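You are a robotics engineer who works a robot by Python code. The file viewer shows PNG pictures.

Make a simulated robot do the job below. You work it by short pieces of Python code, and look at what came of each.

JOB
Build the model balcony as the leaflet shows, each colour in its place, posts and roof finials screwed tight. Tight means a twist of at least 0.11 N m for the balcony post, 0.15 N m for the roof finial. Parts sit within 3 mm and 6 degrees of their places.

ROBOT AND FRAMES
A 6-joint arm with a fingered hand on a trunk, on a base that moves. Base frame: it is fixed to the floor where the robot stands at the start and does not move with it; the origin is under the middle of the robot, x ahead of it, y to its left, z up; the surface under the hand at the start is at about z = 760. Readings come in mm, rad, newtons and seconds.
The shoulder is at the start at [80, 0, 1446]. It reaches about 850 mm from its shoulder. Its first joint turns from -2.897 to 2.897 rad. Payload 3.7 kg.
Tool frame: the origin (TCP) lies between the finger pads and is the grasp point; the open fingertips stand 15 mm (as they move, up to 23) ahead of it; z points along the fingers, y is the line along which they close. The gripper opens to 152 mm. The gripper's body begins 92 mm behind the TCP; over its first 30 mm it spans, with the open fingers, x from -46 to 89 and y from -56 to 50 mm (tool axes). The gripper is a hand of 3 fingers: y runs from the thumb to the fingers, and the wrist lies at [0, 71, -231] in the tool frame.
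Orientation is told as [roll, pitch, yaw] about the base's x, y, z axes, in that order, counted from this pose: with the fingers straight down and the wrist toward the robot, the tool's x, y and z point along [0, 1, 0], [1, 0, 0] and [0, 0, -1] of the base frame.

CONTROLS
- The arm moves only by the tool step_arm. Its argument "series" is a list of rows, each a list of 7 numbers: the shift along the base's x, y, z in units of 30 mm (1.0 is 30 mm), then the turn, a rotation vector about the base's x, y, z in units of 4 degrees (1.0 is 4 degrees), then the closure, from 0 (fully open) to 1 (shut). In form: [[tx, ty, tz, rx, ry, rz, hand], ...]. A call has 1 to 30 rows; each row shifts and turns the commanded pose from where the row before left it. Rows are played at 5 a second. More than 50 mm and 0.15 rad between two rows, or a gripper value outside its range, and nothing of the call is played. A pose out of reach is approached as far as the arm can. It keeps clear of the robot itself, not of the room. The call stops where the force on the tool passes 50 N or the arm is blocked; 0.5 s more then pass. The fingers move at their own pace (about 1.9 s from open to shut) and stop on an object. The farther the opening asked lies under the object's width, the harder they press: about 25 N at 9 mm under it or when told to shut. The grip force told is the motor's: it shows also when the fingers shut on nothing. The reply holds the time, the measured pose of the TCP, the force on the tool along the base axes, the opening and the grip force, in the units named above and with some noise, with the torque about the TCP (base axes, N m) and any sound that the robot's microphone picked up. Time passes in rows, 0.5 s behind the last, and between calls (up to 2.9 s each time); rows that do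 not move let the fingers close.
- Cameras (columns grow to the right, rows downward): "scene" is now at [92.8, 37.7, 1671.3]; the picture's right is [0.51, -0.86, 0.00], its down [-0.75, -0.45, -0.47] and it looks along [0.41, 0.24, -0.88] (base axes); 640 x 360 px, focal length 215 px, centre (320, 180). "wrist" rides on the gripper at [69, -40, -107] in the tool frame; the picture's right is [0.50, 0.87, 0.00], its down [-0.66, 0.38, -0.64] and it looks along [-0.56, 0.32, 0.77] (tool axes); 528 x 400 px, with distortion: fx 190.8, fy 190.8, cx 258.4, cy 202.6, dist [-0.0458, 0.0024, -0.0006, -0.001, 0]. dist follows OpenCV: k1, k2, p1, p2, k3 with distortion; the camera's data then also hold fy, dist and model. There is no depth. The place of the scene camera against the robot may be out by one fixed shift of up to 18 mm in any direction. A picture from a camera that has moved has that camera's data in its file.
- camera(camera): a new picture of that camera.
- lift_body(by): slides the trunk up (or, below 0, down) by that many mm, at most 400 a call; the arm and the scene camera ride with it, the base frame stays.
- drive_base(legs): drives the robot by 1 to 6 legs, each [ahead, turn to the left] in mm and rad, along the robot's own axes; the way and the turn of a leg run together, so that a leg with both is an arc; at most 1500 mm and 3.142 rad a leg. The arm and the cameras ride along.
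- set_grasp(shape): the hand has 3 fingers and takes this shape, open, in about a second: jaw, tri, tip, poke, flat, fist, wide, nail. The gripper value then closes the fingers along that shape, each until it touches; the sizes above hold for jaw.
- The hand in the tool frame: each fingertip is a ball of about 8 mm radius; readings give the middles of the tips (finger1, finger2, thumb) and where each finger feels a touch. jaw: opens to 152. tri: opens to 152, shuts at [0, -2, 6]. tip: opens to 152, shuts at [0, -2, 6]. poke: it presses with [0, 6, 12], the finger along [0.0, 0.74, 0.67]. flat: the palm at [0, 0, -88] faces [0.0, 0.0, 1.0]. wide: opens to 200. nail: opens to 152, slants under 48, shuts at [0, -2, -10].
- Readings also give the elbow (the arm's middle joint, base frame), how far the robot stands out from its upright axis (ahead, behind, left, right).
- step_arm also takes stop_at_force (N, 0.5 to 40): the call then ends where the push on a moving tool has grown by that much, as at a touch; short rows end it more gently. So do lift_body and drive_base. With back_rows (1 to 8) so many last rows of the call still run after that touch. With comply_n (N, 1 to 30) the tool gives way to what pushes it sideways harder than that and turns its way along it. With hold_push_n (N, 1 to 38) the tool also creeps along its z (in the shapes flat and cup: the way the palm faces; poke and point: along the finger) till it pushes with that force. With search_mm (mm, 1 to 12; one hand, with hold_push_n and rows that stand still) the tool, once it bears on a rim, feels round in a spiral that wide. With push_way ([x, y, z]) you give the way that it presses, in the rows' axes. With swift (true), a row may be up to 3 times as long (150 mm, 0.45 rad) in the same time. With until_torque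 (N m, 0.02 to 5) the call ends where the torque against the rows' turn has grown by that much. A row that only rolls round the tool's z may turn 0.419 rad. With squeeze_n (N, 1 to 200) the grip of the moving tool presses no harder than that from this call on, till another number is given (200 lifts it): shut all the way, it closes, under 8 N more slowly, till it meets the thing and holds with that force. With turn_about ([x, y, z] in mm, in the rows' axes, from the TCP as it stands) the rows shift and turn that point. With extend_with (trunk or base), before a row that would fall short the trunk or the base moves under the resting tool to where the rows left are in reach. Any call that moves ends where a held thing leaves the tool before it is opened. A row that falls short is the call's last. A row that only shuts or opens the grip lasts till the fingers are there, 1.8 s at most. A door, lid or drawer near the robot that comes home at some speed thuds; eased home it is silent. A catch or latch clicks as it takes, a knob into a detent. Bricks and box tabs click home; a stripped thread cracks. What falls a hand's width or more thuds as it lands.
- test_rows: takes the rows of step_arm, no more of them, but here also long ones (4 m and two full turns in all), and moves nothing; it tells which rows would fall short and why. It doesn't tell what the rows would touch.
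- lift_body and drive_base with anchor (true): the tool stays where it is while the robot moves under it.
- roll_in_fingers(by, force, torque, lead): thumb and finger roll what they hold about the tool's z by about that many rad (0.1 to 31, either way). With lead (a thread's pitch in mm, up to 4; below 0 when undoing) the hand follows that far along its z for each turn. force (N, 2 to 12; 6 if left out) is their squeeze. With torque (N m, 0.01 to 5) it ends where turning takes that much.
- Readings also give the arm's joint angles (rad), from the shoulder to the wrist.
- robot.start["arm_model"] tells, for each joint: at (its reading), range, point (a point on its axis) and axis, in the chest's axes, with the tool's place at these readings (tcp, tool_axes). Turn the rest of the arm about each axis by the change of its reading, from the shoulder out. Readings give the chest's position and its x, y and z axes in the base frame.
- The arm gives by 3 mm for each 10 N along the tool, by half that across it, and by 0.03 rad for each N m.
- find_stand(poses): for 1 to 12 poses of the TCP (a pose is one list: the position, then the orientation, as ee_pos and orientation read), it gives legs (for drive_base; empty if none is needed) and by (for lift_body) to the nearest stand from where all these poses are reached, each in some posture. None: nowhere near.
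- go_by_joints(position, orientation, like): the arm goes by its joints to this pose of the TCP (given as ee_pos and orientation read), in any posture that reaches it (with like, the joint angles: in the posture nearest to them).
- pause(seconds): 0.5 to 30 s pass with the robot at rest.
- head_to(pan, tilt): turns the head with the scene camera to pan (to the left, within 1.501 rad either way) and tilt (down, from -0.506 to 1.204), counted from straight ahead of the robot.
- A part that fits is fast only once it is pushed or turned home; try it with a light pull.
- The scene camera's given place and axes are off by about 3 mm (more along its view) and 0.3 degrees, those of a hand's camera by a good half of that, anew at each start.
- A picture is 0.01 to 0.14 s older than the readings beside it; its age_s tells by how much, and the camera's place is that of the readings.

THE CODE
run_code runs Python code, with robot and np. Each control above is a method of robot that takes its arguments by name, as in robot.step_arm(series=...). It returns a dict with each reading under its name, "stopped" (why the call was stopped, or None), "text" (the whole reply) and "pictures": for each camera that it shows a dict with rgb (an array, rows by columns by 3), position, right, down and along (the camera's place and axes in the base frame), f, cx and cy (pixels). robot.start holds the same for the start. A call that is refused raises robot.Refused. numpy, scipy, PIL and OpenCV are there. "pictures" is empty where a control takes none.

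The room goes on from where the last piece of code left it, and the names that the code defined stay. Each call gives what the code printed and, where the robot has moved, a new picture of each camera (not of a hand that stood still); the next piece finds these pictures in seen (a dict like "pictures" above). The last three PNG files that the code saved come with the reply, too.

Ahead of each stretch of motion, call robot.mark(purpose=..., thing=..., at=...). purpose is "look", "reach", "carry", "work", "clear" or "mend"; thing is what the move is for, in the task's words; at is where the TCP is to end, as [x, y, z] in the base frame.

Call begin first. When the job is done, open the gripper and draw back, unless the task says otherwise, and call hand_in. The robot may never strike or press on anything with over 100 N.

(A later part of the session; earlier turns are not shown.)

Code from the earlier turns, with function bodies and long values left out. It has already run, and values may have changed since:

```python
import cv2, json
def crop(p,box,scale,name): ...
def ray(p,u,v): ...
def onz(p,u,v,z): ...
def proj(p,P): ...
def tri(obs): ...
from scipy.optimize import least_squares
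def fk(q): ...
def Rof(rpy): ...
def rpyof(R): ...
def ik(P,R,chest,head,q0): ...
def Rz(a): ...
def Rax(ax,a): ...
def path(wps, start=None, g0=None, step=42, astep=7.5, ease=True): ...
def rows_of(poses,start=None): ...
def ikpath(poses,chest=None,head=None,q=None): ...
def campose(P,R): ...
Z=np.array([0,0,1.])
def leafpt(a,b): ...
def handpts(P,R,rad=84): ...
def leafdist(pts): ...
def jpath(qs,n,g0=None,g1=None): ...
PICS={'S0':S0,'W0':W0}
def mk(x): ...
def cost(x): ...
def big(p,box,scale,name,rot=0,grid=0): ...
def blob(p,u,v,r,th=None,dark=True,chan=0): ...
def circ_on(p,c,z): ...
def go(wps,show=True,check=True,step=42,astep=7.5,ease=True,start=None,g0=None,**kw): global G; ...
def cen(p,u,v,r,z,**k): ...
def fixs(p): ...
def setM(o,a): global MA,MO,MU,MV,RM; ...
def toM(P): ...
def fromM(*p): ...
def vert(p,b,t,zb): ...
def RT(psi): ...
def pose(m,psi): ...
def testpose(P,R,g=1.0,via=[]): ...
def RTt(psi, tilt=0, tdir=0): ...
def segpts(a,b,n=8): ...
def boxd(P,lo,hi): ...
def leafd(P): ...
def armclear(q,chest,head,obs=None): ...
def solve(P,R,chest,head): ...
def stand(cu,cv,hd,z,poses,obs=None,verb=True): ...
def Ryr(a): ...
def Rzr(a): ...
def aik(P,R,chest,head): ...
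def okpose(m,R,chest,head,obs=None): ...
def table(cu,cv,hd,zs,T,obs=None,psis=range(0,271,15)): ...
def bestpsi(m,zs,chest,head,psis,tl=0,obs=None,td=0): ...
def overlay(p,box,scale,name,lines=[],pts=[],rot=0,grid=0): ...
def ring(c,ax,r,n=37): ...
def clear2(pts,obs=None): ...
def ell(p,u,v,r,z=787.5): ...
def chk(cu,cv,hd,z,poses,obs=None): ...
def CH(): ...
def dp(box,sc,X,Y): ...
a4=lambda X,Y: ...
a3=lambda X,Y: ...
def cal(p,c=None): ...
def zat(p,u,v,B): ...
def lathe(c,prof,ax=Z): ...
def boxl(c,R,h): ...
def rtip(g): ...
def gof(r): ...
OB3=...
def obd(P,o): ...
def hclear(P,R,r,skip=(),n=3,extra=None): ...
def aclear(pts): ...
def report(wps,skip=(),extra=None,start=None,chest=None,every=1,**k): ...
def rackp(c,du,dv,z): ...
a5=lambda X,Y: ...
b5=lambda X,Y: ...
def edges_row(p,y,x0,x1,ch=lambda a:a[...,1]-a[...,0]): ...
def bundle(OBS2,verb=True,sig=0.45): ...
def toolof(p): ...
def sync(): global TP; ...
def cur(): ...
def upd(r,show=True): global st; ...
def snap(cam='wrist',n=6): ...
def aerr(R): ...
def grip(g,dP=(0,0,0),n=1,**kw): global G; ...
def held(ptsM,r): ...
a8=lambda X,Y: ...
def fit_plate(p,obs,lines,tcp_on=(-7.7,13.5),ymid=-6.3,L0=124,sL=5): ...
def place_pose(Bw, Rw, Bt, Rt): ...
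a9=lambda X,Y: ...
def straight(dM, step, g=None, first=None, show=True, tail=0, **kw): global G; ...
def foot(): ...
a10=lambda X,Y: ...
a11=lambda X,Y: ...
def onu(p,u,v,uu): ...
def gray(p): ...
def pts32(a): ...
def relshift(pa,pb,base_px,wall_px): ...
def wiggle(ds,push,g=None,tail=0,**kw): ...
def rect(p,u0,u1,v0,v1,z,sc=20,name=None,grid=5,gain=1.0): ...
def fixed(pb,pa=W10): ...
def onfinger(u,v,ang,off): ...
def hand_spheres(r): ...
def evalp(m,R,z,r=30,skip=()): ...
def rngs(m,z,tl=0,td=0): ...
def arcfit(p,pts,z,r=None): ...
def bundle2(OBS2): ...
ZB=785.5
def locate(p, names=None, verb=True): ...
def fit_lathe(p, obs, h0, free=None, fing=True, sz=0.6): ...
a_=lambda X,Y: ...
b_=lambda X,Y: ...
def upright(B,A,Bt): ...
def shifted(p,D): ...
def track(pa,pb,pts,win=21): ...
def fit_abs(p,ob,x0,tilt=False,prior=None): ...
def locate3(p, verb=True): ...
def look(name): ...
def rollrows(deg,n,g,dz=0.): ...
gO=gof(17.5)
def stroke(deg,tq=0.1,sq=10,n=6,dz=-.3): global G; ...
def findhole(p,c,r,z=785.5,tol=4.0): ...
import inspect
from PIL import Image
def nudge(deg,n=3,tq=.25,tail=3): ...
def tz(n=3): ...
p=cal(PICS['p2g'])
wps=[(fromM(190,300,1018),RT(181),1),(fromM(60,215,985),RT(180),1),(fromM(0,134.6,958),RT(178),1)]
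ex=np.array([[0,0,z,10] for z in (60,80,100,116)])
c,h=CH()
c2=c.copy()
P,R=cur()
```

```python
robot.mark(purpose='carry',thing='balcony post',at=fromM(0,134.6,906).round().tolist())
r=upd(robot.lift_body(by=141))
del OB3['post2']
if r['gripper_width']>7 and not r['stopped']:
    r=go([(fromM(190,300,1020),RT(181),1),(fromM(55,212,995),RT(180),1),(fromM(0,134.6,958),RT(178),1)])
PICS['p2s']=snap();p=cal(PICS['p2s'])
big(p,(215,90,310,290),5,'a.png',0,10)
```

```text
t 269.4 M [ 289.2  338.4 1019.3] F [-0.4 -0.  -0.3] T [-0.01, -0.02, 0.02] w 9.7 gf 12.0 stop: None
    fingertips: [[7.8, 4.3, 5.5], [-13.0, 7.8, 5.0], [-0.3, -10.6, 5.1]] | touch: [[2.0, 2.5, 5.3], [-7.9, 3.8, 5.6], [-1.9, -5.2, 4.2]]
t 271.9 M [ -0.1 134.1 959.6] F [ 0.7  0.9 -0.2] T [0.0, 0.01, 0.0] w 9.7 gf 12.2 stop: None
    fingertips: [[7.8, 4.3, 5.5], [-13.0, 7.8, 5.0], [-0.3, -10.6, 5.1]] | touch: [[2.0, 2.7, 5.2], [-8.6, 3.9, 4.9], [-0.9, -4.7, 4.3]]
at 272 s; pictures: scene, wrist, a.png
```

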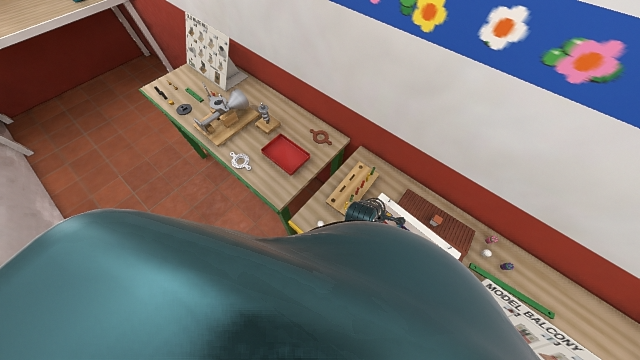

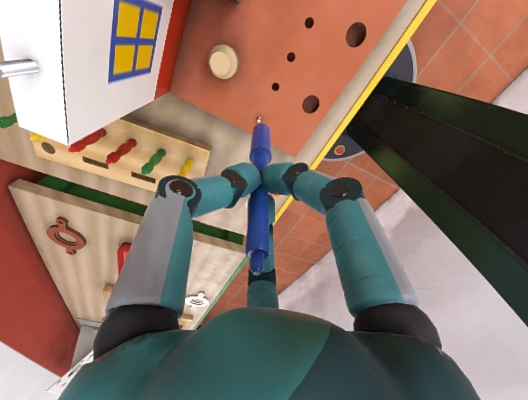

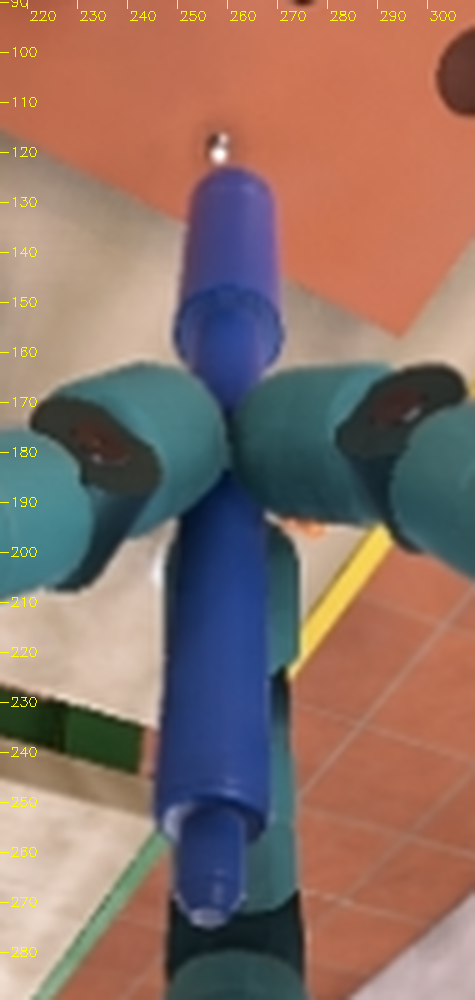

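```python
big(p,(240,108,282,168),14,'a.png',0,5)
big(p,(235,238,277,282),16,'b.png',0,5)
big(PICS['pc'],(240,248,282,292),16,'c.png',0,5)
```

```text
at 272 s; pictures: a.png, b.png, c.png
```

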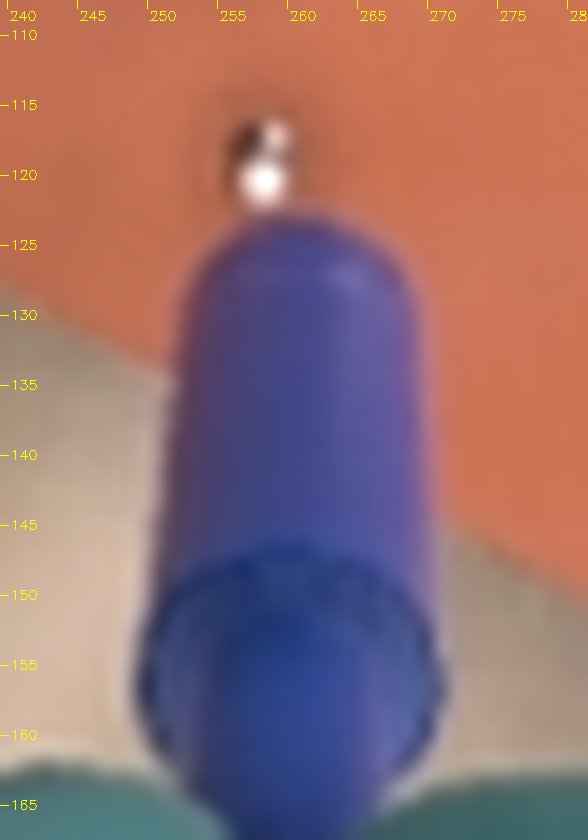

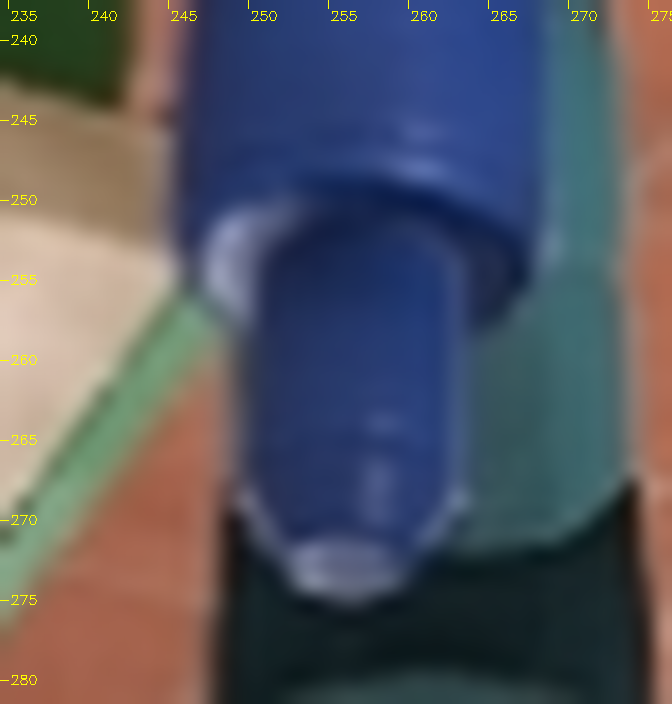

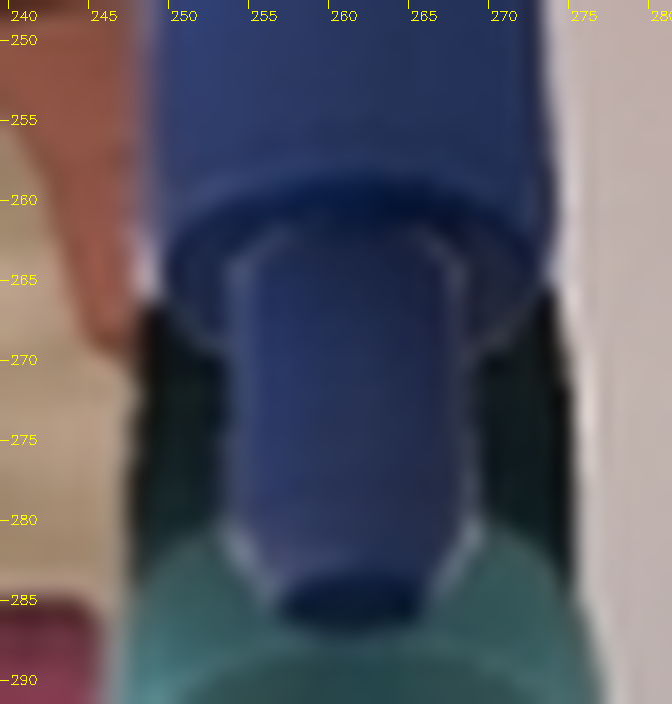

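```python
pc=locate3(cal(PICS['pc']))
def lres(p,B,A,ob):
    r=[]
    for h,rad,uv in ob:
        C=B+A*h
        if rad==0:r+=list(proj(p,C)[0]-uv)
        else:
            o,d=ray(p,*uv);X=o+d*((C-o)@A)/(d@A);r.append((np.linalg.norm(X-C)-rad)/(np.linalg.norm(X-o)/191))
    return r
def obA(hc,hs,ht,rs): return [(0,10,(259.9,127.6)),(0,10,(253,131)),(0,10,(267,131.3)),(hc,10,(260.2,151.2)),(hc,10,(249,159.5)),(hc,10,(271.4,159.5)),(hs,rs,(261.6,258.8)),(hs,rs,(249.7,264.5)),(hs,rs,(273.6,264.5)),(ht,0,(261.3,285.1))]
o=least_squares(lambda x:np.r_[lres(pc,fromM(x[0],x[1],ZB),Z,obA(*x[2:])),(x[:2]-[0,-134.6])*1],[0,-134.6,58,158,170,6.3]);print(o.x,np.round(o.fun,1).tolist());GP=o.x[2:]
hc,hs,ht,rs=GP
pl=locate3(p)
ob=[(0,10,(260.6,123.0)),(0,10,(253.4,127.5)),(0,10,(268.2,127.5)),(hc,10,(260.3,146.4)),(hc,10,(249.2,156)),(hc,10,(271.3,157)),(hs,rs,(257,248.8)),(hs,rs,(245.6,253.5)),(hs,rs,(267.8,254)),(ht,0,(256.2,273.2))]
P,R=toolof(PICS['p2s']);P=P+RM@pl['corr']
def f(x):
    A=RM@np.r_[x[3:5],1];A/=np.linalg.norm(A);B=fromM(x[:3])
    Q=R.T@(B+A*110-P)
    return np.r_[np.array(lres(pl,B,A,ob))/.35,(Q[:2]-[-2.6,.9])/1.2,(x[2]-(P[2]-116.3))/1.2]
o=least_squares(f,[0,134,843,0,0]);x=o.x;print(x[:3],np.degrees(x[3:]),np.round(o.fun,1).tolist(),np.sqrt(np.diag(np.linalg.inv(o.jac.T@o.jac)))*[1,1,1,57,57])
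print('tcp',toM(P),'stud',toM(onz(pl,258.2,120.4,793.5)),toM(onz(pl,258.1,118.1,785.5)))
```

```text
n 8 corr [0.13, -1.37, 2.02, -0.01, 0.03, -0.02] rms px 0.03
[   0.1 -134.8   58.8  160.9  170.5    5.7] [-0.0, 0.1, -0.4, -0.0, 0.3, -0.2, 0.0, -0.3, 0.3, 0.2, -0.0, 0.1, -0.2]
n 5 corr [-1.48, 0.64, 0.63, -0.03, -0.0, 0.03] rms px 0.04
[ -1.3 131.4 847.2] [0.2 2.8] [-0.1, -0.4, -1.1, 1.2, -0.1, 0.5, 0.3, 0.7, 0.3, -0.1, -1.3, 0.4, -1.2, 2.8] [0.3 0.3 0.5 0.1 0.2]
tcp [ -1.5 134.7 960.2] stud [ -0.1 135.6 793.5] [  0.4 134.9 785.5]
at 272 s; pictures: none, as the robot has not moved
```

```python
def f(x):
    A=RM@np.r_[x[3:5],1];A/=np.linalg.norm(A);B=fromM(x[:3])
    Q=R.T@(B+A*107-P)
    return np.r_[np.array(lres(pl,B,A,ob))/.35,(Q[:2]-[-2.6,.9])/1.2,(x[2]-(P[2]-114))/3]
o=least_squares(f,[0,134,843,0,0]);x=o.x;print(x[:3],np.degrees(x[3:]),np.round(o.fun,1).tolist(),np.sqrt(np.diag(np.linalg.inv(o.jac.T@o.jac)))*[1,1,1,57,57])
A=RM@np.r_[x[3:5],1];A/=np.linalg.norm(A)
B=fromM(x[:3])-RM@pl['corr']   # in the readings' frame
SL_=fromM(0.1,135.0,0)
Pt,Rt=upright(B,A,SL_+[0,0,805]-RM@pl['corr'])
print(toM(Pt),toM(cur()[0]),toM(toolof(PICS['p2s'])[0]))
report([(Pt,Rt,1)],skip=())
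```

```text
[ -1.2 131.4 847.9] [0.3 2.5] [0.2, -0.3, -1.0, 0.8, -0.3, 0.4, 0.2, 0.4, 0.0, -0.1, -0.5, 1.0, -1.5, 0.6] [0.3 0.3 0.6 0.2 0.3]
[  0.6 132.8 916.7] [ -0.1 134.1 959.6] [ -0.1 134.1 959.6]
[  0.1 133.7 947.8] lim 0.26 e29 (235, 'wsL') [(66, 'wsL', 'f2_1'), (67, 'wall', 'f2_1')]
[  0.5 133.1 926.4] lim 0.27 e23 (220, 'wsL') [(60, 'wall', 'f2_1'), (65, 'wsL', 'f2_1')]
[  0.6 132.8 916.7] lim 0.27 e22 (214, 'wsL') [(59, 'wall', 'f2_1'), (65, 'wsL', 'f2_1')]
at 272 s; pictures: none, as the robot has not moved
```

```python
r=go([(Pt,Rt,1)],step=25)
pl=look('p2t')
P,R=toolof(PICS['p2t']);P=P+RM@pl['corr']
def f(x):
    A=RM@np.r_[x[3:5],1];A/=np.linalg.norm(A);B=fromM(x[:3])
    Q=R.T@(B+A*107-P)
    return np.r_[np.array(lres(pl,B,A,ob))/.35,(Q[:2]-[-2.6,.9])/1.2,(x[2]-(P[2]-114))/3]
o=least_squares(f,[0,134,805,0,0]);x=o.x;print(x[:3],np.degrees(x[3:]))
big(pl,(215,90,310,290),5,'a.png',0,10)
```

```text
t 273.0 M [ -0.3 133.  916.4] F [-0.3 -0.1 -0.9] T [-0.01, 0.03, 0.03] w 9.6 gf 12.1 stop: None
    fingertips: [[7.8, 4.3, 5.5], [-13.0, 7.8, 5.0], [-0.3, -10.6, 5.1]] | touch: [[1.4, 2.6, 4.5], [-8.6, 4.1, 5.2], [-1.0, -5.3, 5.2]]
n 4 corr [-0.98, 0.67, 0.82, -0.03, 0.02, -0.01] rms px 0.04
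tcp in map [ -1.3 133.7 917.3]
[ -0.3 135.4 804.9] [-0.  -0.1]
at 273 s; pictures: scene, wrist, a.png
```

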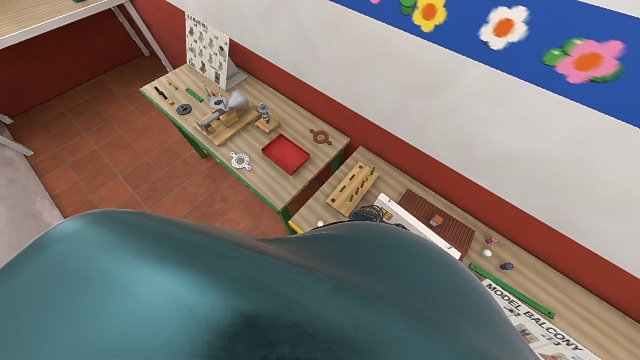

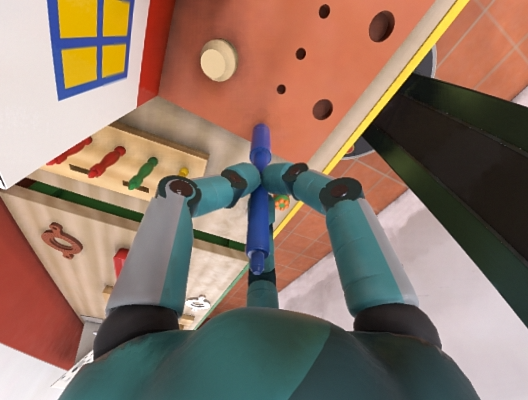

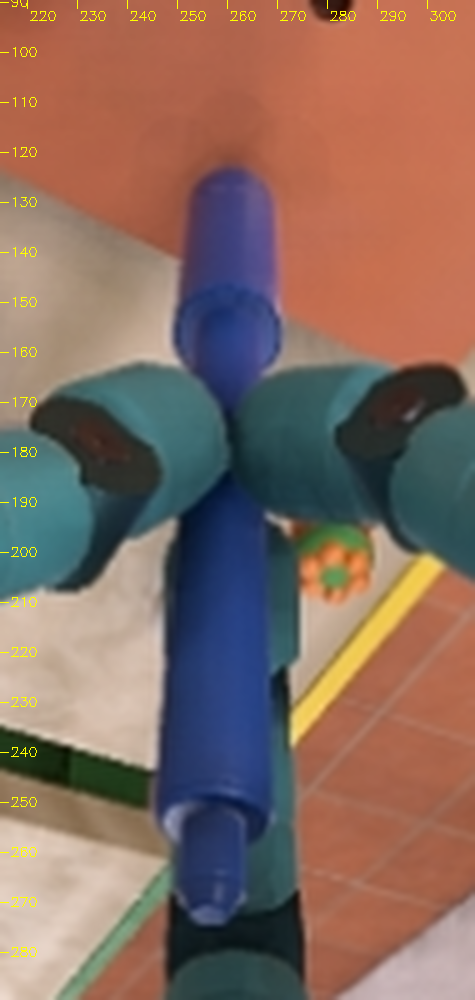

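```python
r=straight([0.3,-0.3,-19],2.5,stop_at_force=2.5)
pl=look('p2u')
big(pl,(235,238,277,282),14,'b.png',0,5)
big(pl,(240,108,282,168),12,'a.png',0,5)
```

```text
t 275.0 M [  0.4 132.2 903.6] F [ 2.3 -1.  -2.3] T [-0.01, 0.0, 0.01] w 9.7 gf 12.1 stop: stopped in row 7: the force on the tool changed by as much as was asked; the commanded pose now lies on the row's line, as far along as the tool got
    fingertips: [[7.8, 4.3, 5.5], [-13.0, 7.8, 5.0], [-0.3, -10.6, 5.1]] | touch: [[1.5, 3.1, 5.1], [-9.3, 4.8, 5.1], [-1.0, -6.1, 5.5]] | stopped in row 7: the force on the tool changed by as much as was asked; the commanded pose now lies on the row's line, as far along as the tool got
n 4 corr [-1.18, 0.21, -0.11, -0.02, 0.0, 0.01] rms px 0.03
tcp in map [ -0.8 132.4 903.5]
at 275 s; pictures: scene, wrist, b.png, a.png
```

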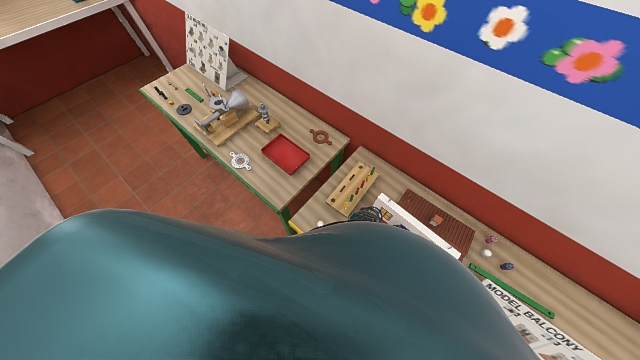

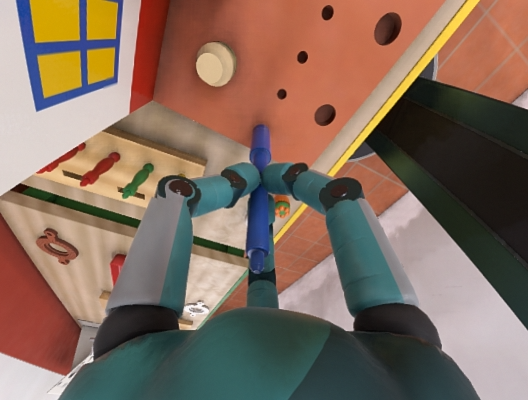

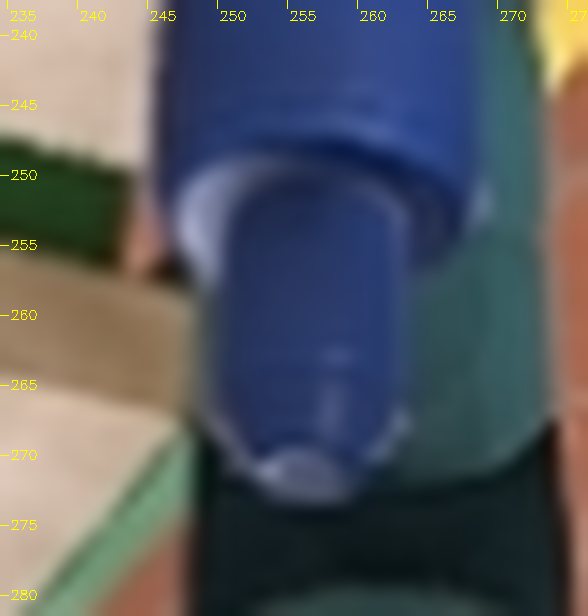

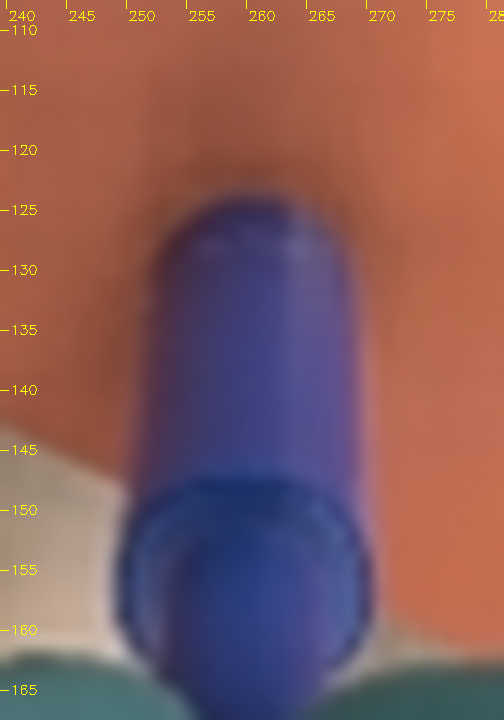

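```python
robot.mark(purpose='work',thing='balcony post',at=fromM(0,134.8,900).round().tolist())
print(evalp((0,134.8,902),RT(95),1472.5),evalp((0,134.8,902),RT(90),1472.5),evalp((0,134.8,895),RT(90),1472.5),evalp((0,134.8,895),RT(186),1472.5))
r=upd(robot.step_arm(series=[[0,0,-1/30,0,0,0,1]]+rollrows(-80,6,1,-1.),turn_about=(RM@np.array([1.1,2.2,0])).tolist(),until_torque=.12))
pl=look('p2v')
big(pl,(235,238,285,288),12,'b.png',0,5)
```

```text
0.06/e113/a172 0.01/e118/a168 0.03/e118/a163 0.14/e24/a199
t 276.9 M [ -2.4 134.9 902.3] F [-3.3 -2.5  4.3] T [-0.03, 0.03, 0.07] w 10.1 gf 12.0 stop: None
    fingertips: [[7.8, 4.3, 5.5], [-13.6, 6.7, 5.8], [-0.3, -10.6, 5.1]] | touch: [[1.7, 3.4, 4.4], [-9.1, 4.1, 4.9], [-0.8, -5.7, 6.2]]
n 5 corr [-0.32, 0.53, 0.44, -0.0, 0.01, 0.01] rms px 0.06
tcp in map [ -2.7 135.4 902.7]
at 277 s; pictures: scene, wrist, b.png
```

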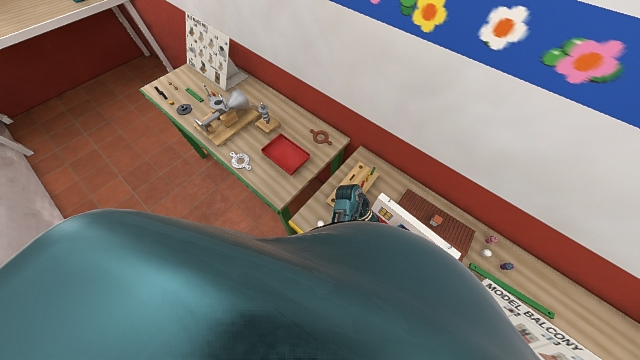

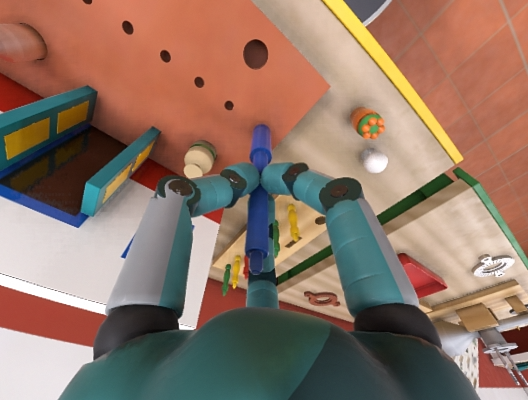

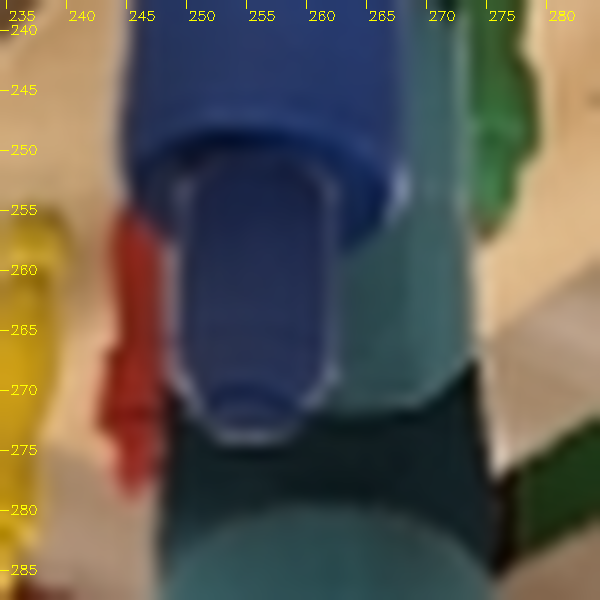

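```python
print(zat(pl,255.3,272,fromM(0,134.8,0)),toM(onz(pl,255.3,272,960.5)))
r=grip(gof(19),n=0)
Pt=fromM(0,134.7,896)-RM@pl['corr']
r=go([(Pt,RT(184),gO)],astep=8.4,ease=False,check=True)
pl=look('p2w')
big(pl,(235,245,285,295),12,'b.png',0,5)
```

```text
(np.float64(959.9), np.float64(0.5)) [ -1.3 134.5 960.5]
t 279.0 M [ -4.4 135.  902.7] F [ 0.  -0.2 -0.6] T [-0.01, -0.02, 0.0] w 22.8 gf 0.0 stop: None
    mean force: [-0.38, -0.08, 0.1] | fingertips: [[15.7, 8.6, 6.0], [-16.9, 10.0, 6.3], [-0.5, -19.3, 6.1]]
t 281.7 M [  2.8 135.5 894.8] F [-0.   0.5 -0.3] T [-0.02, -0.02, 0.01] w 19.9 gf 0.0 stop: None
    fingertips: [[15.7, 8.6, 6.0], [-15.8, 9.1, 5.9], [0.3, -18.4, 5.6]]
n 5 corr [-0.7, 0.11, -0.02, -0.03, 0.02, -0.04] rms px 0.06
tcp in map [  2.1 135.6 894.8]
at 282 s; pictures: scene, wrist, b.png
```

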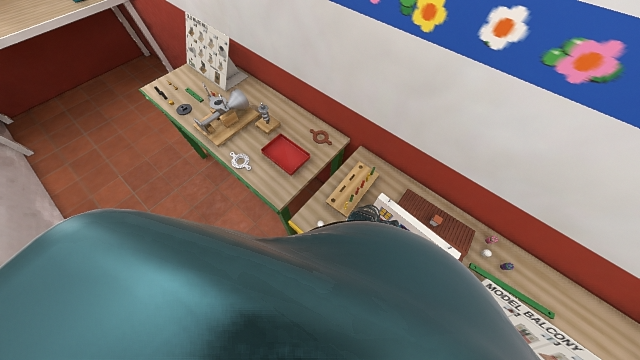

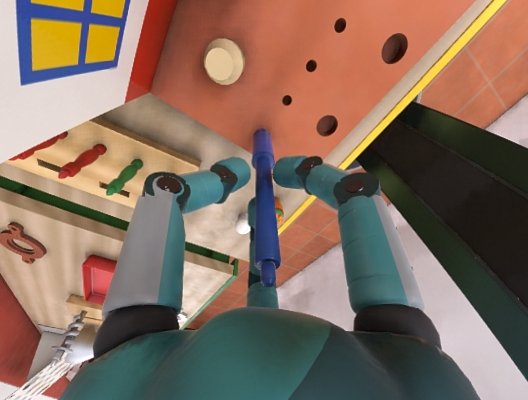

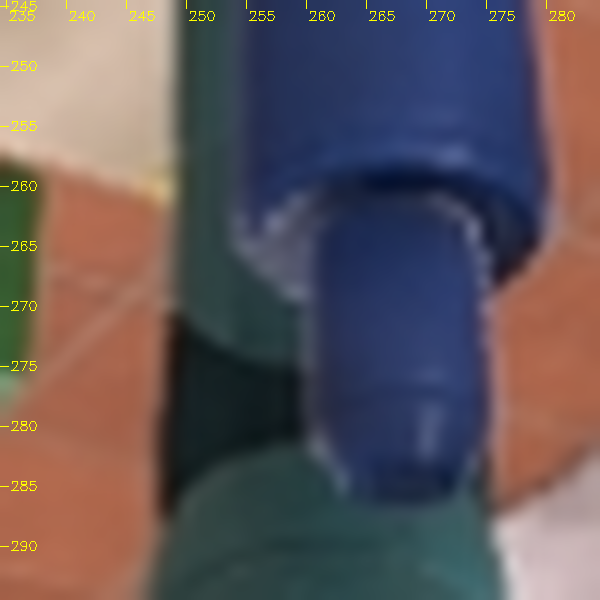

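```python
SL_=fromM(0,134.7,0)
print(zat(pl,268,284.8,SL_),toM(onz(pl,268,284.8,959.8)))
r=upd(robot.step_arm(series=[[*(RM@np.array([-2.2,-.8,0])/30).tolist(),0,0,0,gO],[0,0,0,0,0,0,1]],squeeze_n=10))
r=upd(robot.step_arm(series=rollrows(-90,6,1,-.25),until_torque=.1));G=1
if not r['stopped']:
    for i in range(4):
        r=stroke(90,tq=.1,sq=10,dz=-.25)
        if r['stopped']:break
pl=look('p2x')
big(pl,(240,248,290,298),12,'b.png',0,5)
```

```text
(np.float64(959.8), np.float64(0.1)) [  0.1 134.8 959.8]
t 282.9 M [  2.  135.4 893.2] F [ 1.   0.1 -0.3] T [0.01, 0.01, 0.01] w 7.9 gf 10.0 stop: None
    fingertips: [[10.4, 6.7, 6.0], [-11.9, 7.1, 6.4], [0.0, -11.4, 6.7]] | touch: [[5.1, 3.9, 5.9], [-6.9, 5.2, 6.3], [-1.3, -4.8, 6.1]]
t 284.6 M [ -0.9 134.6 893.4] F [-2.4  0.2  0.3] T [0.05, 0.04, 0.04] w 8.0 gf 10.1 stop: None
    fingertips: [[10.4, 6.7, 6.0], [-11.9, 7.1, 6.4], [0.0, -11.4, 6.7]] | touch: [[5.5, 4.0, 5.8], [-5.9, 5.2, 6.4], [-0.2, -5.4, 6.6]]
t 289.9 gf 7.0 10.2 Tz 0.0 0.0 F [-2.3, 1.6, 0.1] psi 94 [ -0.7 134.6 893.5] None 
t 295.2 gf 7.1 10.1 Tz 0.02 0.0 F [-2.6, 1.0, 0.0] psi 94 [  0.7 134.7 892.9] None 
t 300.4 gf 6.9 9.9 Tz -0.01 0.03 F [-1.7, 1.8, -0.2] psi 94 [  0.8 134.8 894.4] None 
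t 306.2 gf 10.3 6.7 Tz -0.05 0.03 F [-1.3, 0.8, -0.4] psi 94 [  0.4 133.9 893.7] None 
n 6 corr [0.08, 0.41, 0.68, -0.01, -0.01, 0.04] rms px 0.05
tcp in map [  0.5 134.3 894.4]
at 306 s; pictures: scene, wrist, b.png
```

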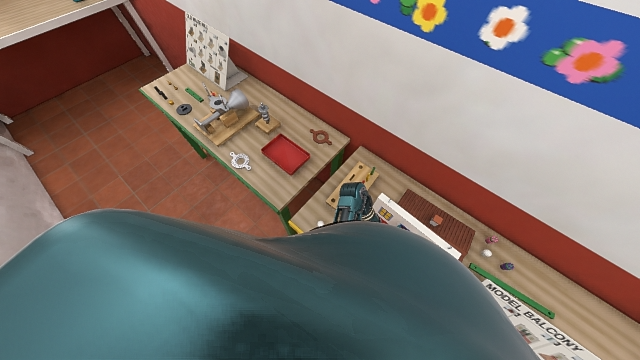

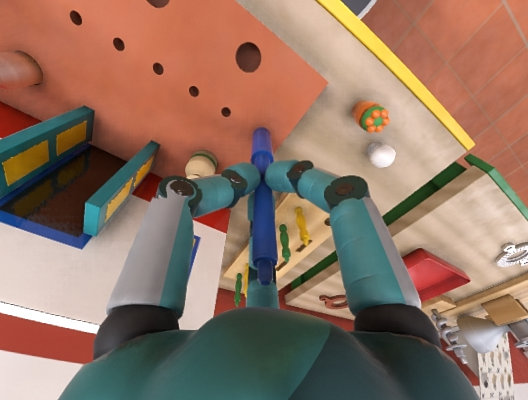

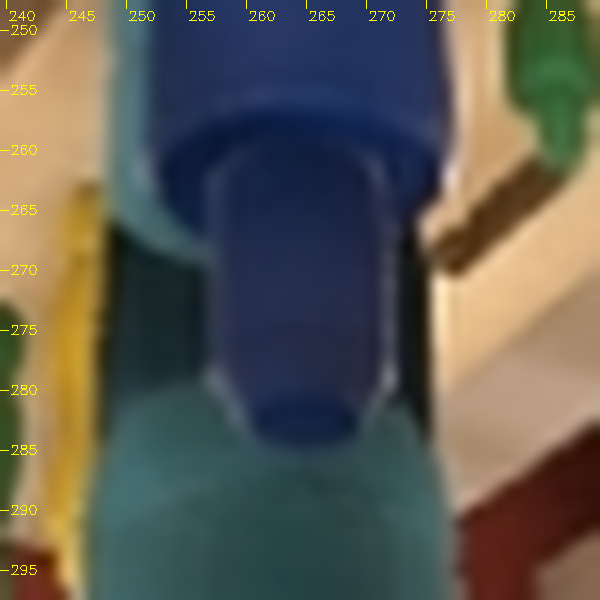

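```python
print(zat(pl,264.7,282.6,SL_))
for i in range(7):
    r=stroke(90,tq=.12,sq=25,dz=-.25)
    if r['stopped']:break
pl=look('p2y')
big(pl,(240,248,290,298),12,'b.png',0,5)
```

```text
(np.float64(958.5), np.float64(0.4))
t 311.3 gf 17.6 24.8 Tz 0.01 0.01 F [-4.1, 3.5, 0.5] psi 94 [ -1.4 134.5 894.4] None 
t 317.1 gf 17.2 25.2 Tz 0.05 0.04 F [-4.9, 4.1, -0.4] psi 94 [ -0.6 135.2 893.5] None 
t 322.7 gf 17.9 24.7 Tz 0.0 0.0 F [-4.9, 3.3, -0.2] psi 94 [ -2.1 135.  893.6] None 
t 328.7 gf 17.5 25.6 Tz 0.03 0.0 F [-3.2, 1.0, 0.5] psi 94 [ -1.  134.7 893.6] None 
t 333.7 gf 17.8 24.9 Tz 0.0 0.03 F [-3.0, 2.1, 0.4] psi 94 [ -0.7 135.7 893.9] None 
t 338.9 gf 17.3 25.2 Tz -0.02 0.01 F [-2.3, 2.6, 0.7] psi 94 [ -0.3 134.9 893.6] None 
t 344.0 gf 17.3 25.2 Tz 0.03 0.08 F [-4.2, 1.4, -0.4] psi 94 [ -1.  134.7 894.2] None 
n 6 corr [0.84, 0.33, -0.1, -0.02, 0.03, -0.01] rms px 0.06
tcp in map [ -0.1 135.  894.1]
at 344 s; pictures: scene, wrist, b.png
```

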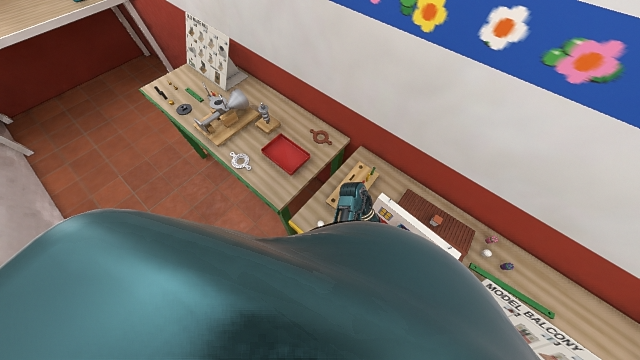

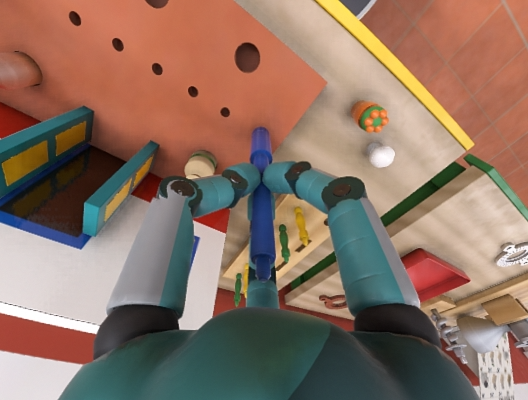

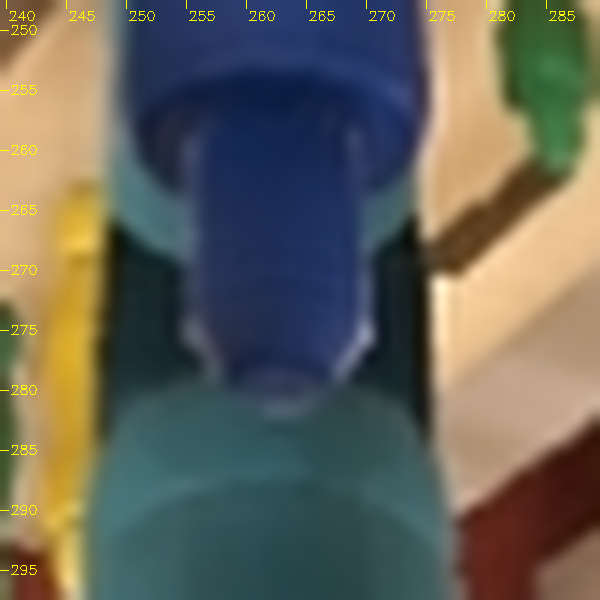

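```python
print(zat(pl,262.7,280.0,SL_))
for i in range(4):
    r=stroke(90,tq=.12,sq=25,dz=-.25)
    if r['stopped']:break
pl=look('p2z')
big(pl,(240,248,290,298),12,'b.png',0,5)
```

```text
(np.float64(956.9), np.float64(0.6))
t 349.4 gf 16.9 25.0 Tz -0.04 0.04 F [-5.6, 1.9, -1.1] psi 94 [ -0.7 136.  893.6] None 
t 355.0 gf 17.5 25.2 Tz 0.04 0.0 F [-1.9, 2.2, -0.8] psi 94 [ -0.5 136.4 894.7] None 
t 360.5 gf 17.1 24.9 Tz 0.03 0.09 F [-2.3, 0.7, 0.3] psi 94 [ -0.8 135.2 894.9] None 
t 365.5 gf 17.2 24.3 Tz 0.02 0.03 F [-2.2, -0.6, -0.2] psi 138 [ -0.2 134.7 893.3] stopped in row 4: the torque grew by the amount asked; the commanded pose is now the measured one 
n 3 corr [-1.37, -0.74, 1.47, 0.01, 0.01, 0.01] rms px 0.02
tcp in map [ -1.5 134.  894.7]
at 366 s; pictures: scene, wrist, b.png
```

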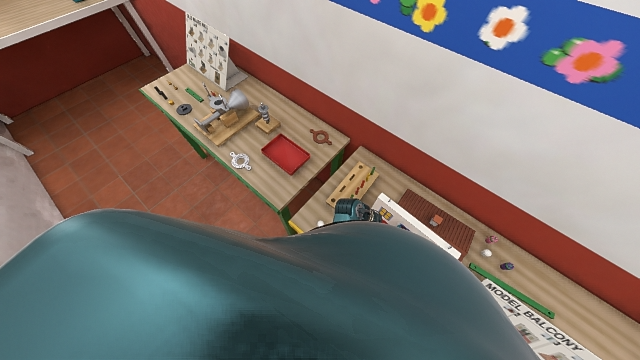

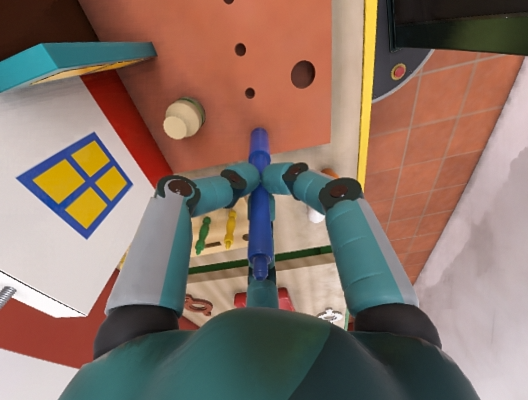

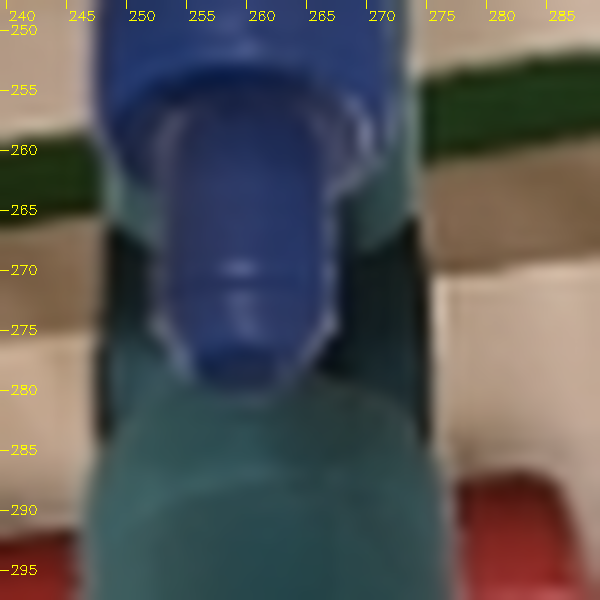

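```python
print(zat(pl,259.2,278.3,SL_))
r=nudge(24,8,tq=.22,tail=2);tz(2)
```

```text
(np.float64(956.1), np.float64(0.1))
t 368.4 gf 25.2 T [0.09, 0.03, 0.2] F [-3.2, 0.6, -0.9] psi 118.9 stopped in row 9: the torque grew by the amount asked; the commanded pose is now the measured one 
[0.19, 0.18] 0.185
at 369 s; pictures: scene, wrist
```

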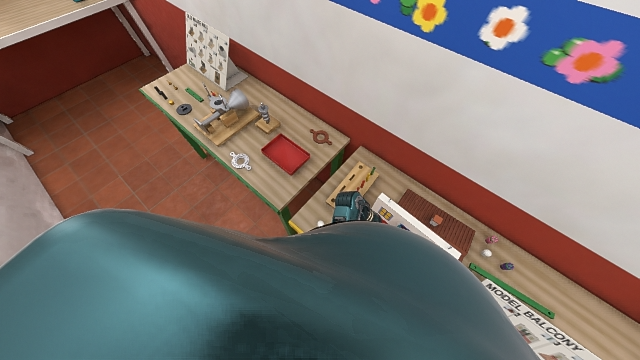

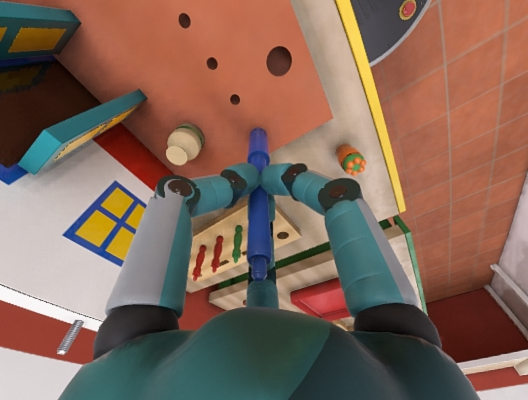

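```python
OB3['postL']=('c',(0,134.7),6.5,785,956);OB3['postLb']=('c',(0,134.7),10,785,845);OB3['postR']=('c',(0,-134.6),6.5,785,956)
def side(p,c,z0,z1,w=20,sc=8):
    C=fromM(c[0],c[1],0);d=C-p['position'];d[2]=0;d/=np.linalg.norm(d);n=np.array([d[1],-d[0],0])
    xs=np.arange(-w,w,1/sc);zs=np.arange(z1,z0,-1/sc)
    X=C+xs[None,:,None]*n+zs[:,None,None]*Z
    uv=proj(p,X.reshape(-1,3)).reshape(len(zs),len(xs),2).astype(np.float32)
    a=np.ascontiguousarray(cv2.remap(p['rgb'],uv[...,0],uv[...,1],cv2.INTER_LANCZOS4))
    for z in range(int(np.ceil(z0/10)*10),int(z1),10):
        y=int((z1-z)*sc);cv2.line(a,(0,y),(15,y),(255,255,0),1);cv2.putText(a,str(z),(16,y+4),0,.4,(255,255,0),1)
    for x in(-10,-5,0,5,10):cv2.line(a,(int((x+w)*sc),0),(int((x+w)*sc),12),(255,255,0),1)
    return a
pw=locate3(cal(PICS['p2w']));pg=cal(PICS['p2g']);pu=locate3(cal(PICS['p2u']))
Image.fromarray(np.hstack([side(pw,(114,254.5),765,860),side(pw,(159,259),765,860),side(pu,(114,254.5),765,860),side(pg,(205,264),765,860),side(pg,(250,268.5),765,860)])).save('a.png')
```

```text
n 5 corr [-0.7, 0.11, -0.02, -0.03, 0.02, -0.04] rms px 0.06
n 4 corr [-1.18, 0.21, -0.11, -0.02, 0.0, 0.01] rms px 0.03
at 369 s; pictures: a.png
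```

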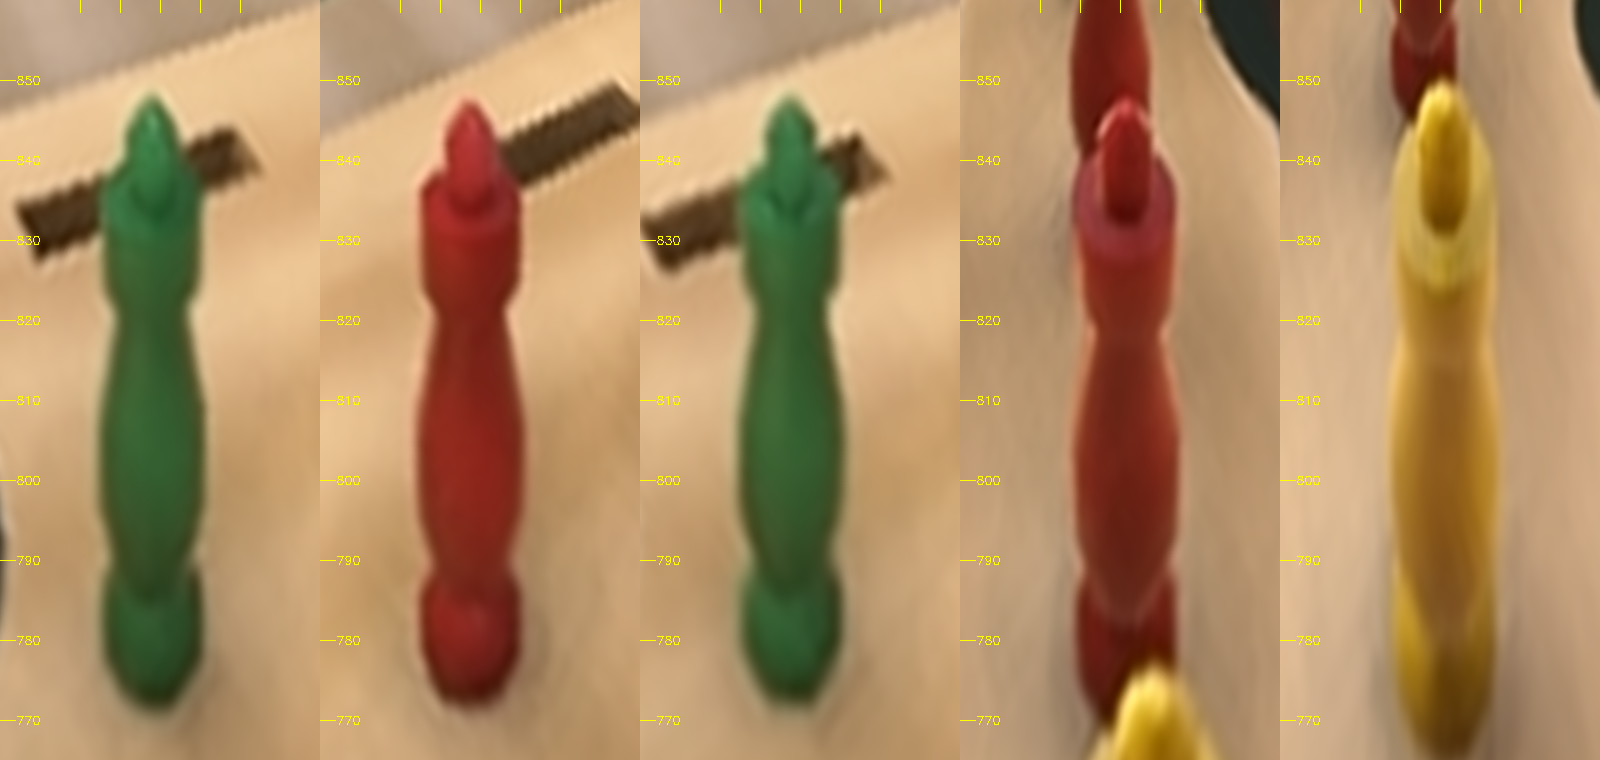

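```python
BAL={'y1':(69.5,250.2),'g1':(114.2,254.6),'r1':(159,259),'r2':(203.7,263.4),'y2':(248.5,267.8),'g2':(293.2,272.2)}
for k,v in BAL.items():
    del OB3[k];OB3[k]=('c',v,6.7,760,836);OB3[k+'p']=('c',v,3.3,836,847)
for z in (1400,1370,1340,1320,1300,1280,1260):
    print(z,' | '.join(k+' '+rngs((*v,836.5),z).split(',')[0] for k,v in BAL.items()))
    print('   ',' | '.join('%d '%v+rngs((0,v,845.5),z).split(',')[0]+' h '+rngs((0,v,880),z).split(',')[0] for v in (90,54,18,-18,-54,-90)))
```

```text
1400 y1 100-200 | g1 70-190 | r1 100-190 | r2 130-190 | y2 170-190 | g2 -
    90 90-170 h 100-170 | 54 90-170 h 100-170 | 18 80-160 h 90-160 | -18 70-150 h 80-150 | -54 60-140 h 70-140 | -90 60-140 h 60-140
1370 y1 110-200 | g1 100-190 | r1 80-190 | r2 120-190 | y2 150-190 | g2 -
    90 100-170 h 110-170 | 54 90-170 h 100-170 | 18 90-160 h 100-160 | -18 80-150 h 90-150 | -54 70-140 h 80-140 | -90 60-140 h 70-140
1340 y1 120-200 | g1 110-190 | r1 90-190 | r2 100-190 | y2 140-190 | g2 180-190
    90 110-170 h 120-170 | 54 100-170 h 110-160 | 18 90-160 h 100-160 | -18 90-150 h 100-150 | -54 80-140 h 90-140 | -90 70-140 h 80-140
1320 y1 120-200 | g1 110-190 | r1 100-190 | r2 90-190 | y2 130-190 | g2 170-190
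    90 120-170 h 130-170 | 54 110-170 h 120-160 | 18 100-160 h 110-160 | -18 90-150 h 100-150 | -54 80-140 h 90-140 | -90 80-140 h 90-140
1300 y1 130-190 | g1 120-190 | r1 110-190 | r2 80-190 | y2 120-190 | g2 160-190
    90 120-170 h 130-170 | 54 110-160 h 130-160 | 18 110-160 h 120-160 | -18 100-150 h 110-150 | -54 90-140 h 100-140 | -90 80-140 h 90-130
1280 y1 130-190 | g1 130-190 | r1 110-190 | r2 90-190 | y2 110-190 | g2 150-190
    90 130-170 h 140-170 | 54 120-160 h 130-160 | 18 110-160 h 130-150 | -18 100-150 h 120-150 | -54 100-140 h 110-140 | -90 90-140 h 100-130
1260 y1 140-190 | g1 130-190 | r1 120-190 | r2 100-190 | y2 110-180 | g2 140-190
    90 130-170 h 150-150 | 54 130-160 h 140-140 | 18 120-160 h 210-210 | -18 110-150 h 130-140 | -54 100-140 h 120-140 | -90 100-130 h 110-130
at 369 s; pictures: none, as the robot has not moved
```

```python
def gpose(c,zc,psi,tl,td):
    R=RTt(psi,tl,td);return fromM(c[0],c[1],zc)-R@[0,0,6],R
def armok(P,R,z,mg=.05):
    c,h=CH();c=np.r_[c[:2],z];q,m,pts=aik(P,R,c,h)
    if q is None or m<mg:return False
    return (Rzr(h).T@(pts[1]-c))[0]>12 and aclear(pts)[0]>15
def addbal(v): OB3['b%d'%v]=('c',(0,v),6.7,785,845);OB3['b%dp'%v]=('c',(0,v),3.3,845,856)
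def delbal(v): OB3.pop('b%d'%v,None);OB3.pop('b%dp'%v,None)
def bestplace(v,z,tls,tds,top=6,psis=range(60,181,10)):
    out=[]
    for tl in tls:
        for td in (tds if tl else [0]):
            for ps in psis:
                P,R=gpose((0,v),839.5,ps,tl,td)
                if not(armok(P,R,z) and armok(P+[0,0,40],R,z)):continue
                cl=min(hclear(P+[0,0,dz],R,r,(),1)[0] for dz,r in((0,14.3),(0,19),(20,19),(40,19)))
                out.append((cl[0]-.5*tl,cl,tl,td,ps))
    out.sort(key=lambda x:-x[0]);return out[:top]
for z in (1400,1335):
    print('trunk',z)
    for o in bestplace(90,z,(10,13,16),range(45,136,15)):print('  b1',o[1:])
    for o in bestplace(-90,z,(10,13,16),range(225,316,15)):print('  b6',o[1:])
```

```text
trunk 1400
  b1 ((20, 'postL', 'body'), 16, 75, 90)
  b1 ((18, 'postL', 'body'), 16, 60, 90)
  b1 ((17, 'postLb', 'f1_2'), 16, 60, 100)
  b1 ((17, 'postLb', 'f1_2'), 16, 75, 100)
  b1 ((17, 'postLb', 'f1_2'), 16, 90, 100)
  b1 ((17, 'postLb', 'f1_2'), 16, 105, 100)
  b6 ((13, 'postR', 'cam'), 13, 255, 170)
  b6 ((14, 'postRb', 'f0_2'), 16, 255, 170)
  b6 ((14, 'postRb', 'f2_2'), 16, 285, 130)
  b6 ((12, 'postR', 'cam'), 13, 285, 130)
  b6 ((11, 'postR', 'f0_0'), 13, 240, 170)
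  b6 ((11, 'postR', 'f2_0'), 13, 300, 130)
trunk 1335
  b1 ((16, 'postL', 'body'), 16, 45, 100)
  b1 ((14, 'postLb', 'f1_2'), 16, 75, 110)
  b1 ((12, 'postL', 'f1_0'), 13, 60, 110)
  b1 ((12, 'postL', 'f1_1'), 16, 60, 110)
  b1 ((10, 'postL', 'f1_1'), 13, 105, 120)
  b1 ((8, 'postL', 'body'), 10, 60, 110)
  b6 ((15, 'postR', 'body'), 16, 315, 140)
  b6 ((13, 'postR', 'cam'), 13, 255, 170)
  b6 ((14, 'postRb', 'f0_2'), 16, 255, 170)
  b6 ((14, 'postRb', 'f2_2'), 16, 285, 130)
  b6 ((12, 'postR', 'cam'), 13, 285, 130)
  b6 ((11, 'postR', 'f0_0'), 13, 240, 170)
at 369 s; pictures: none, as the robot has not moved
```

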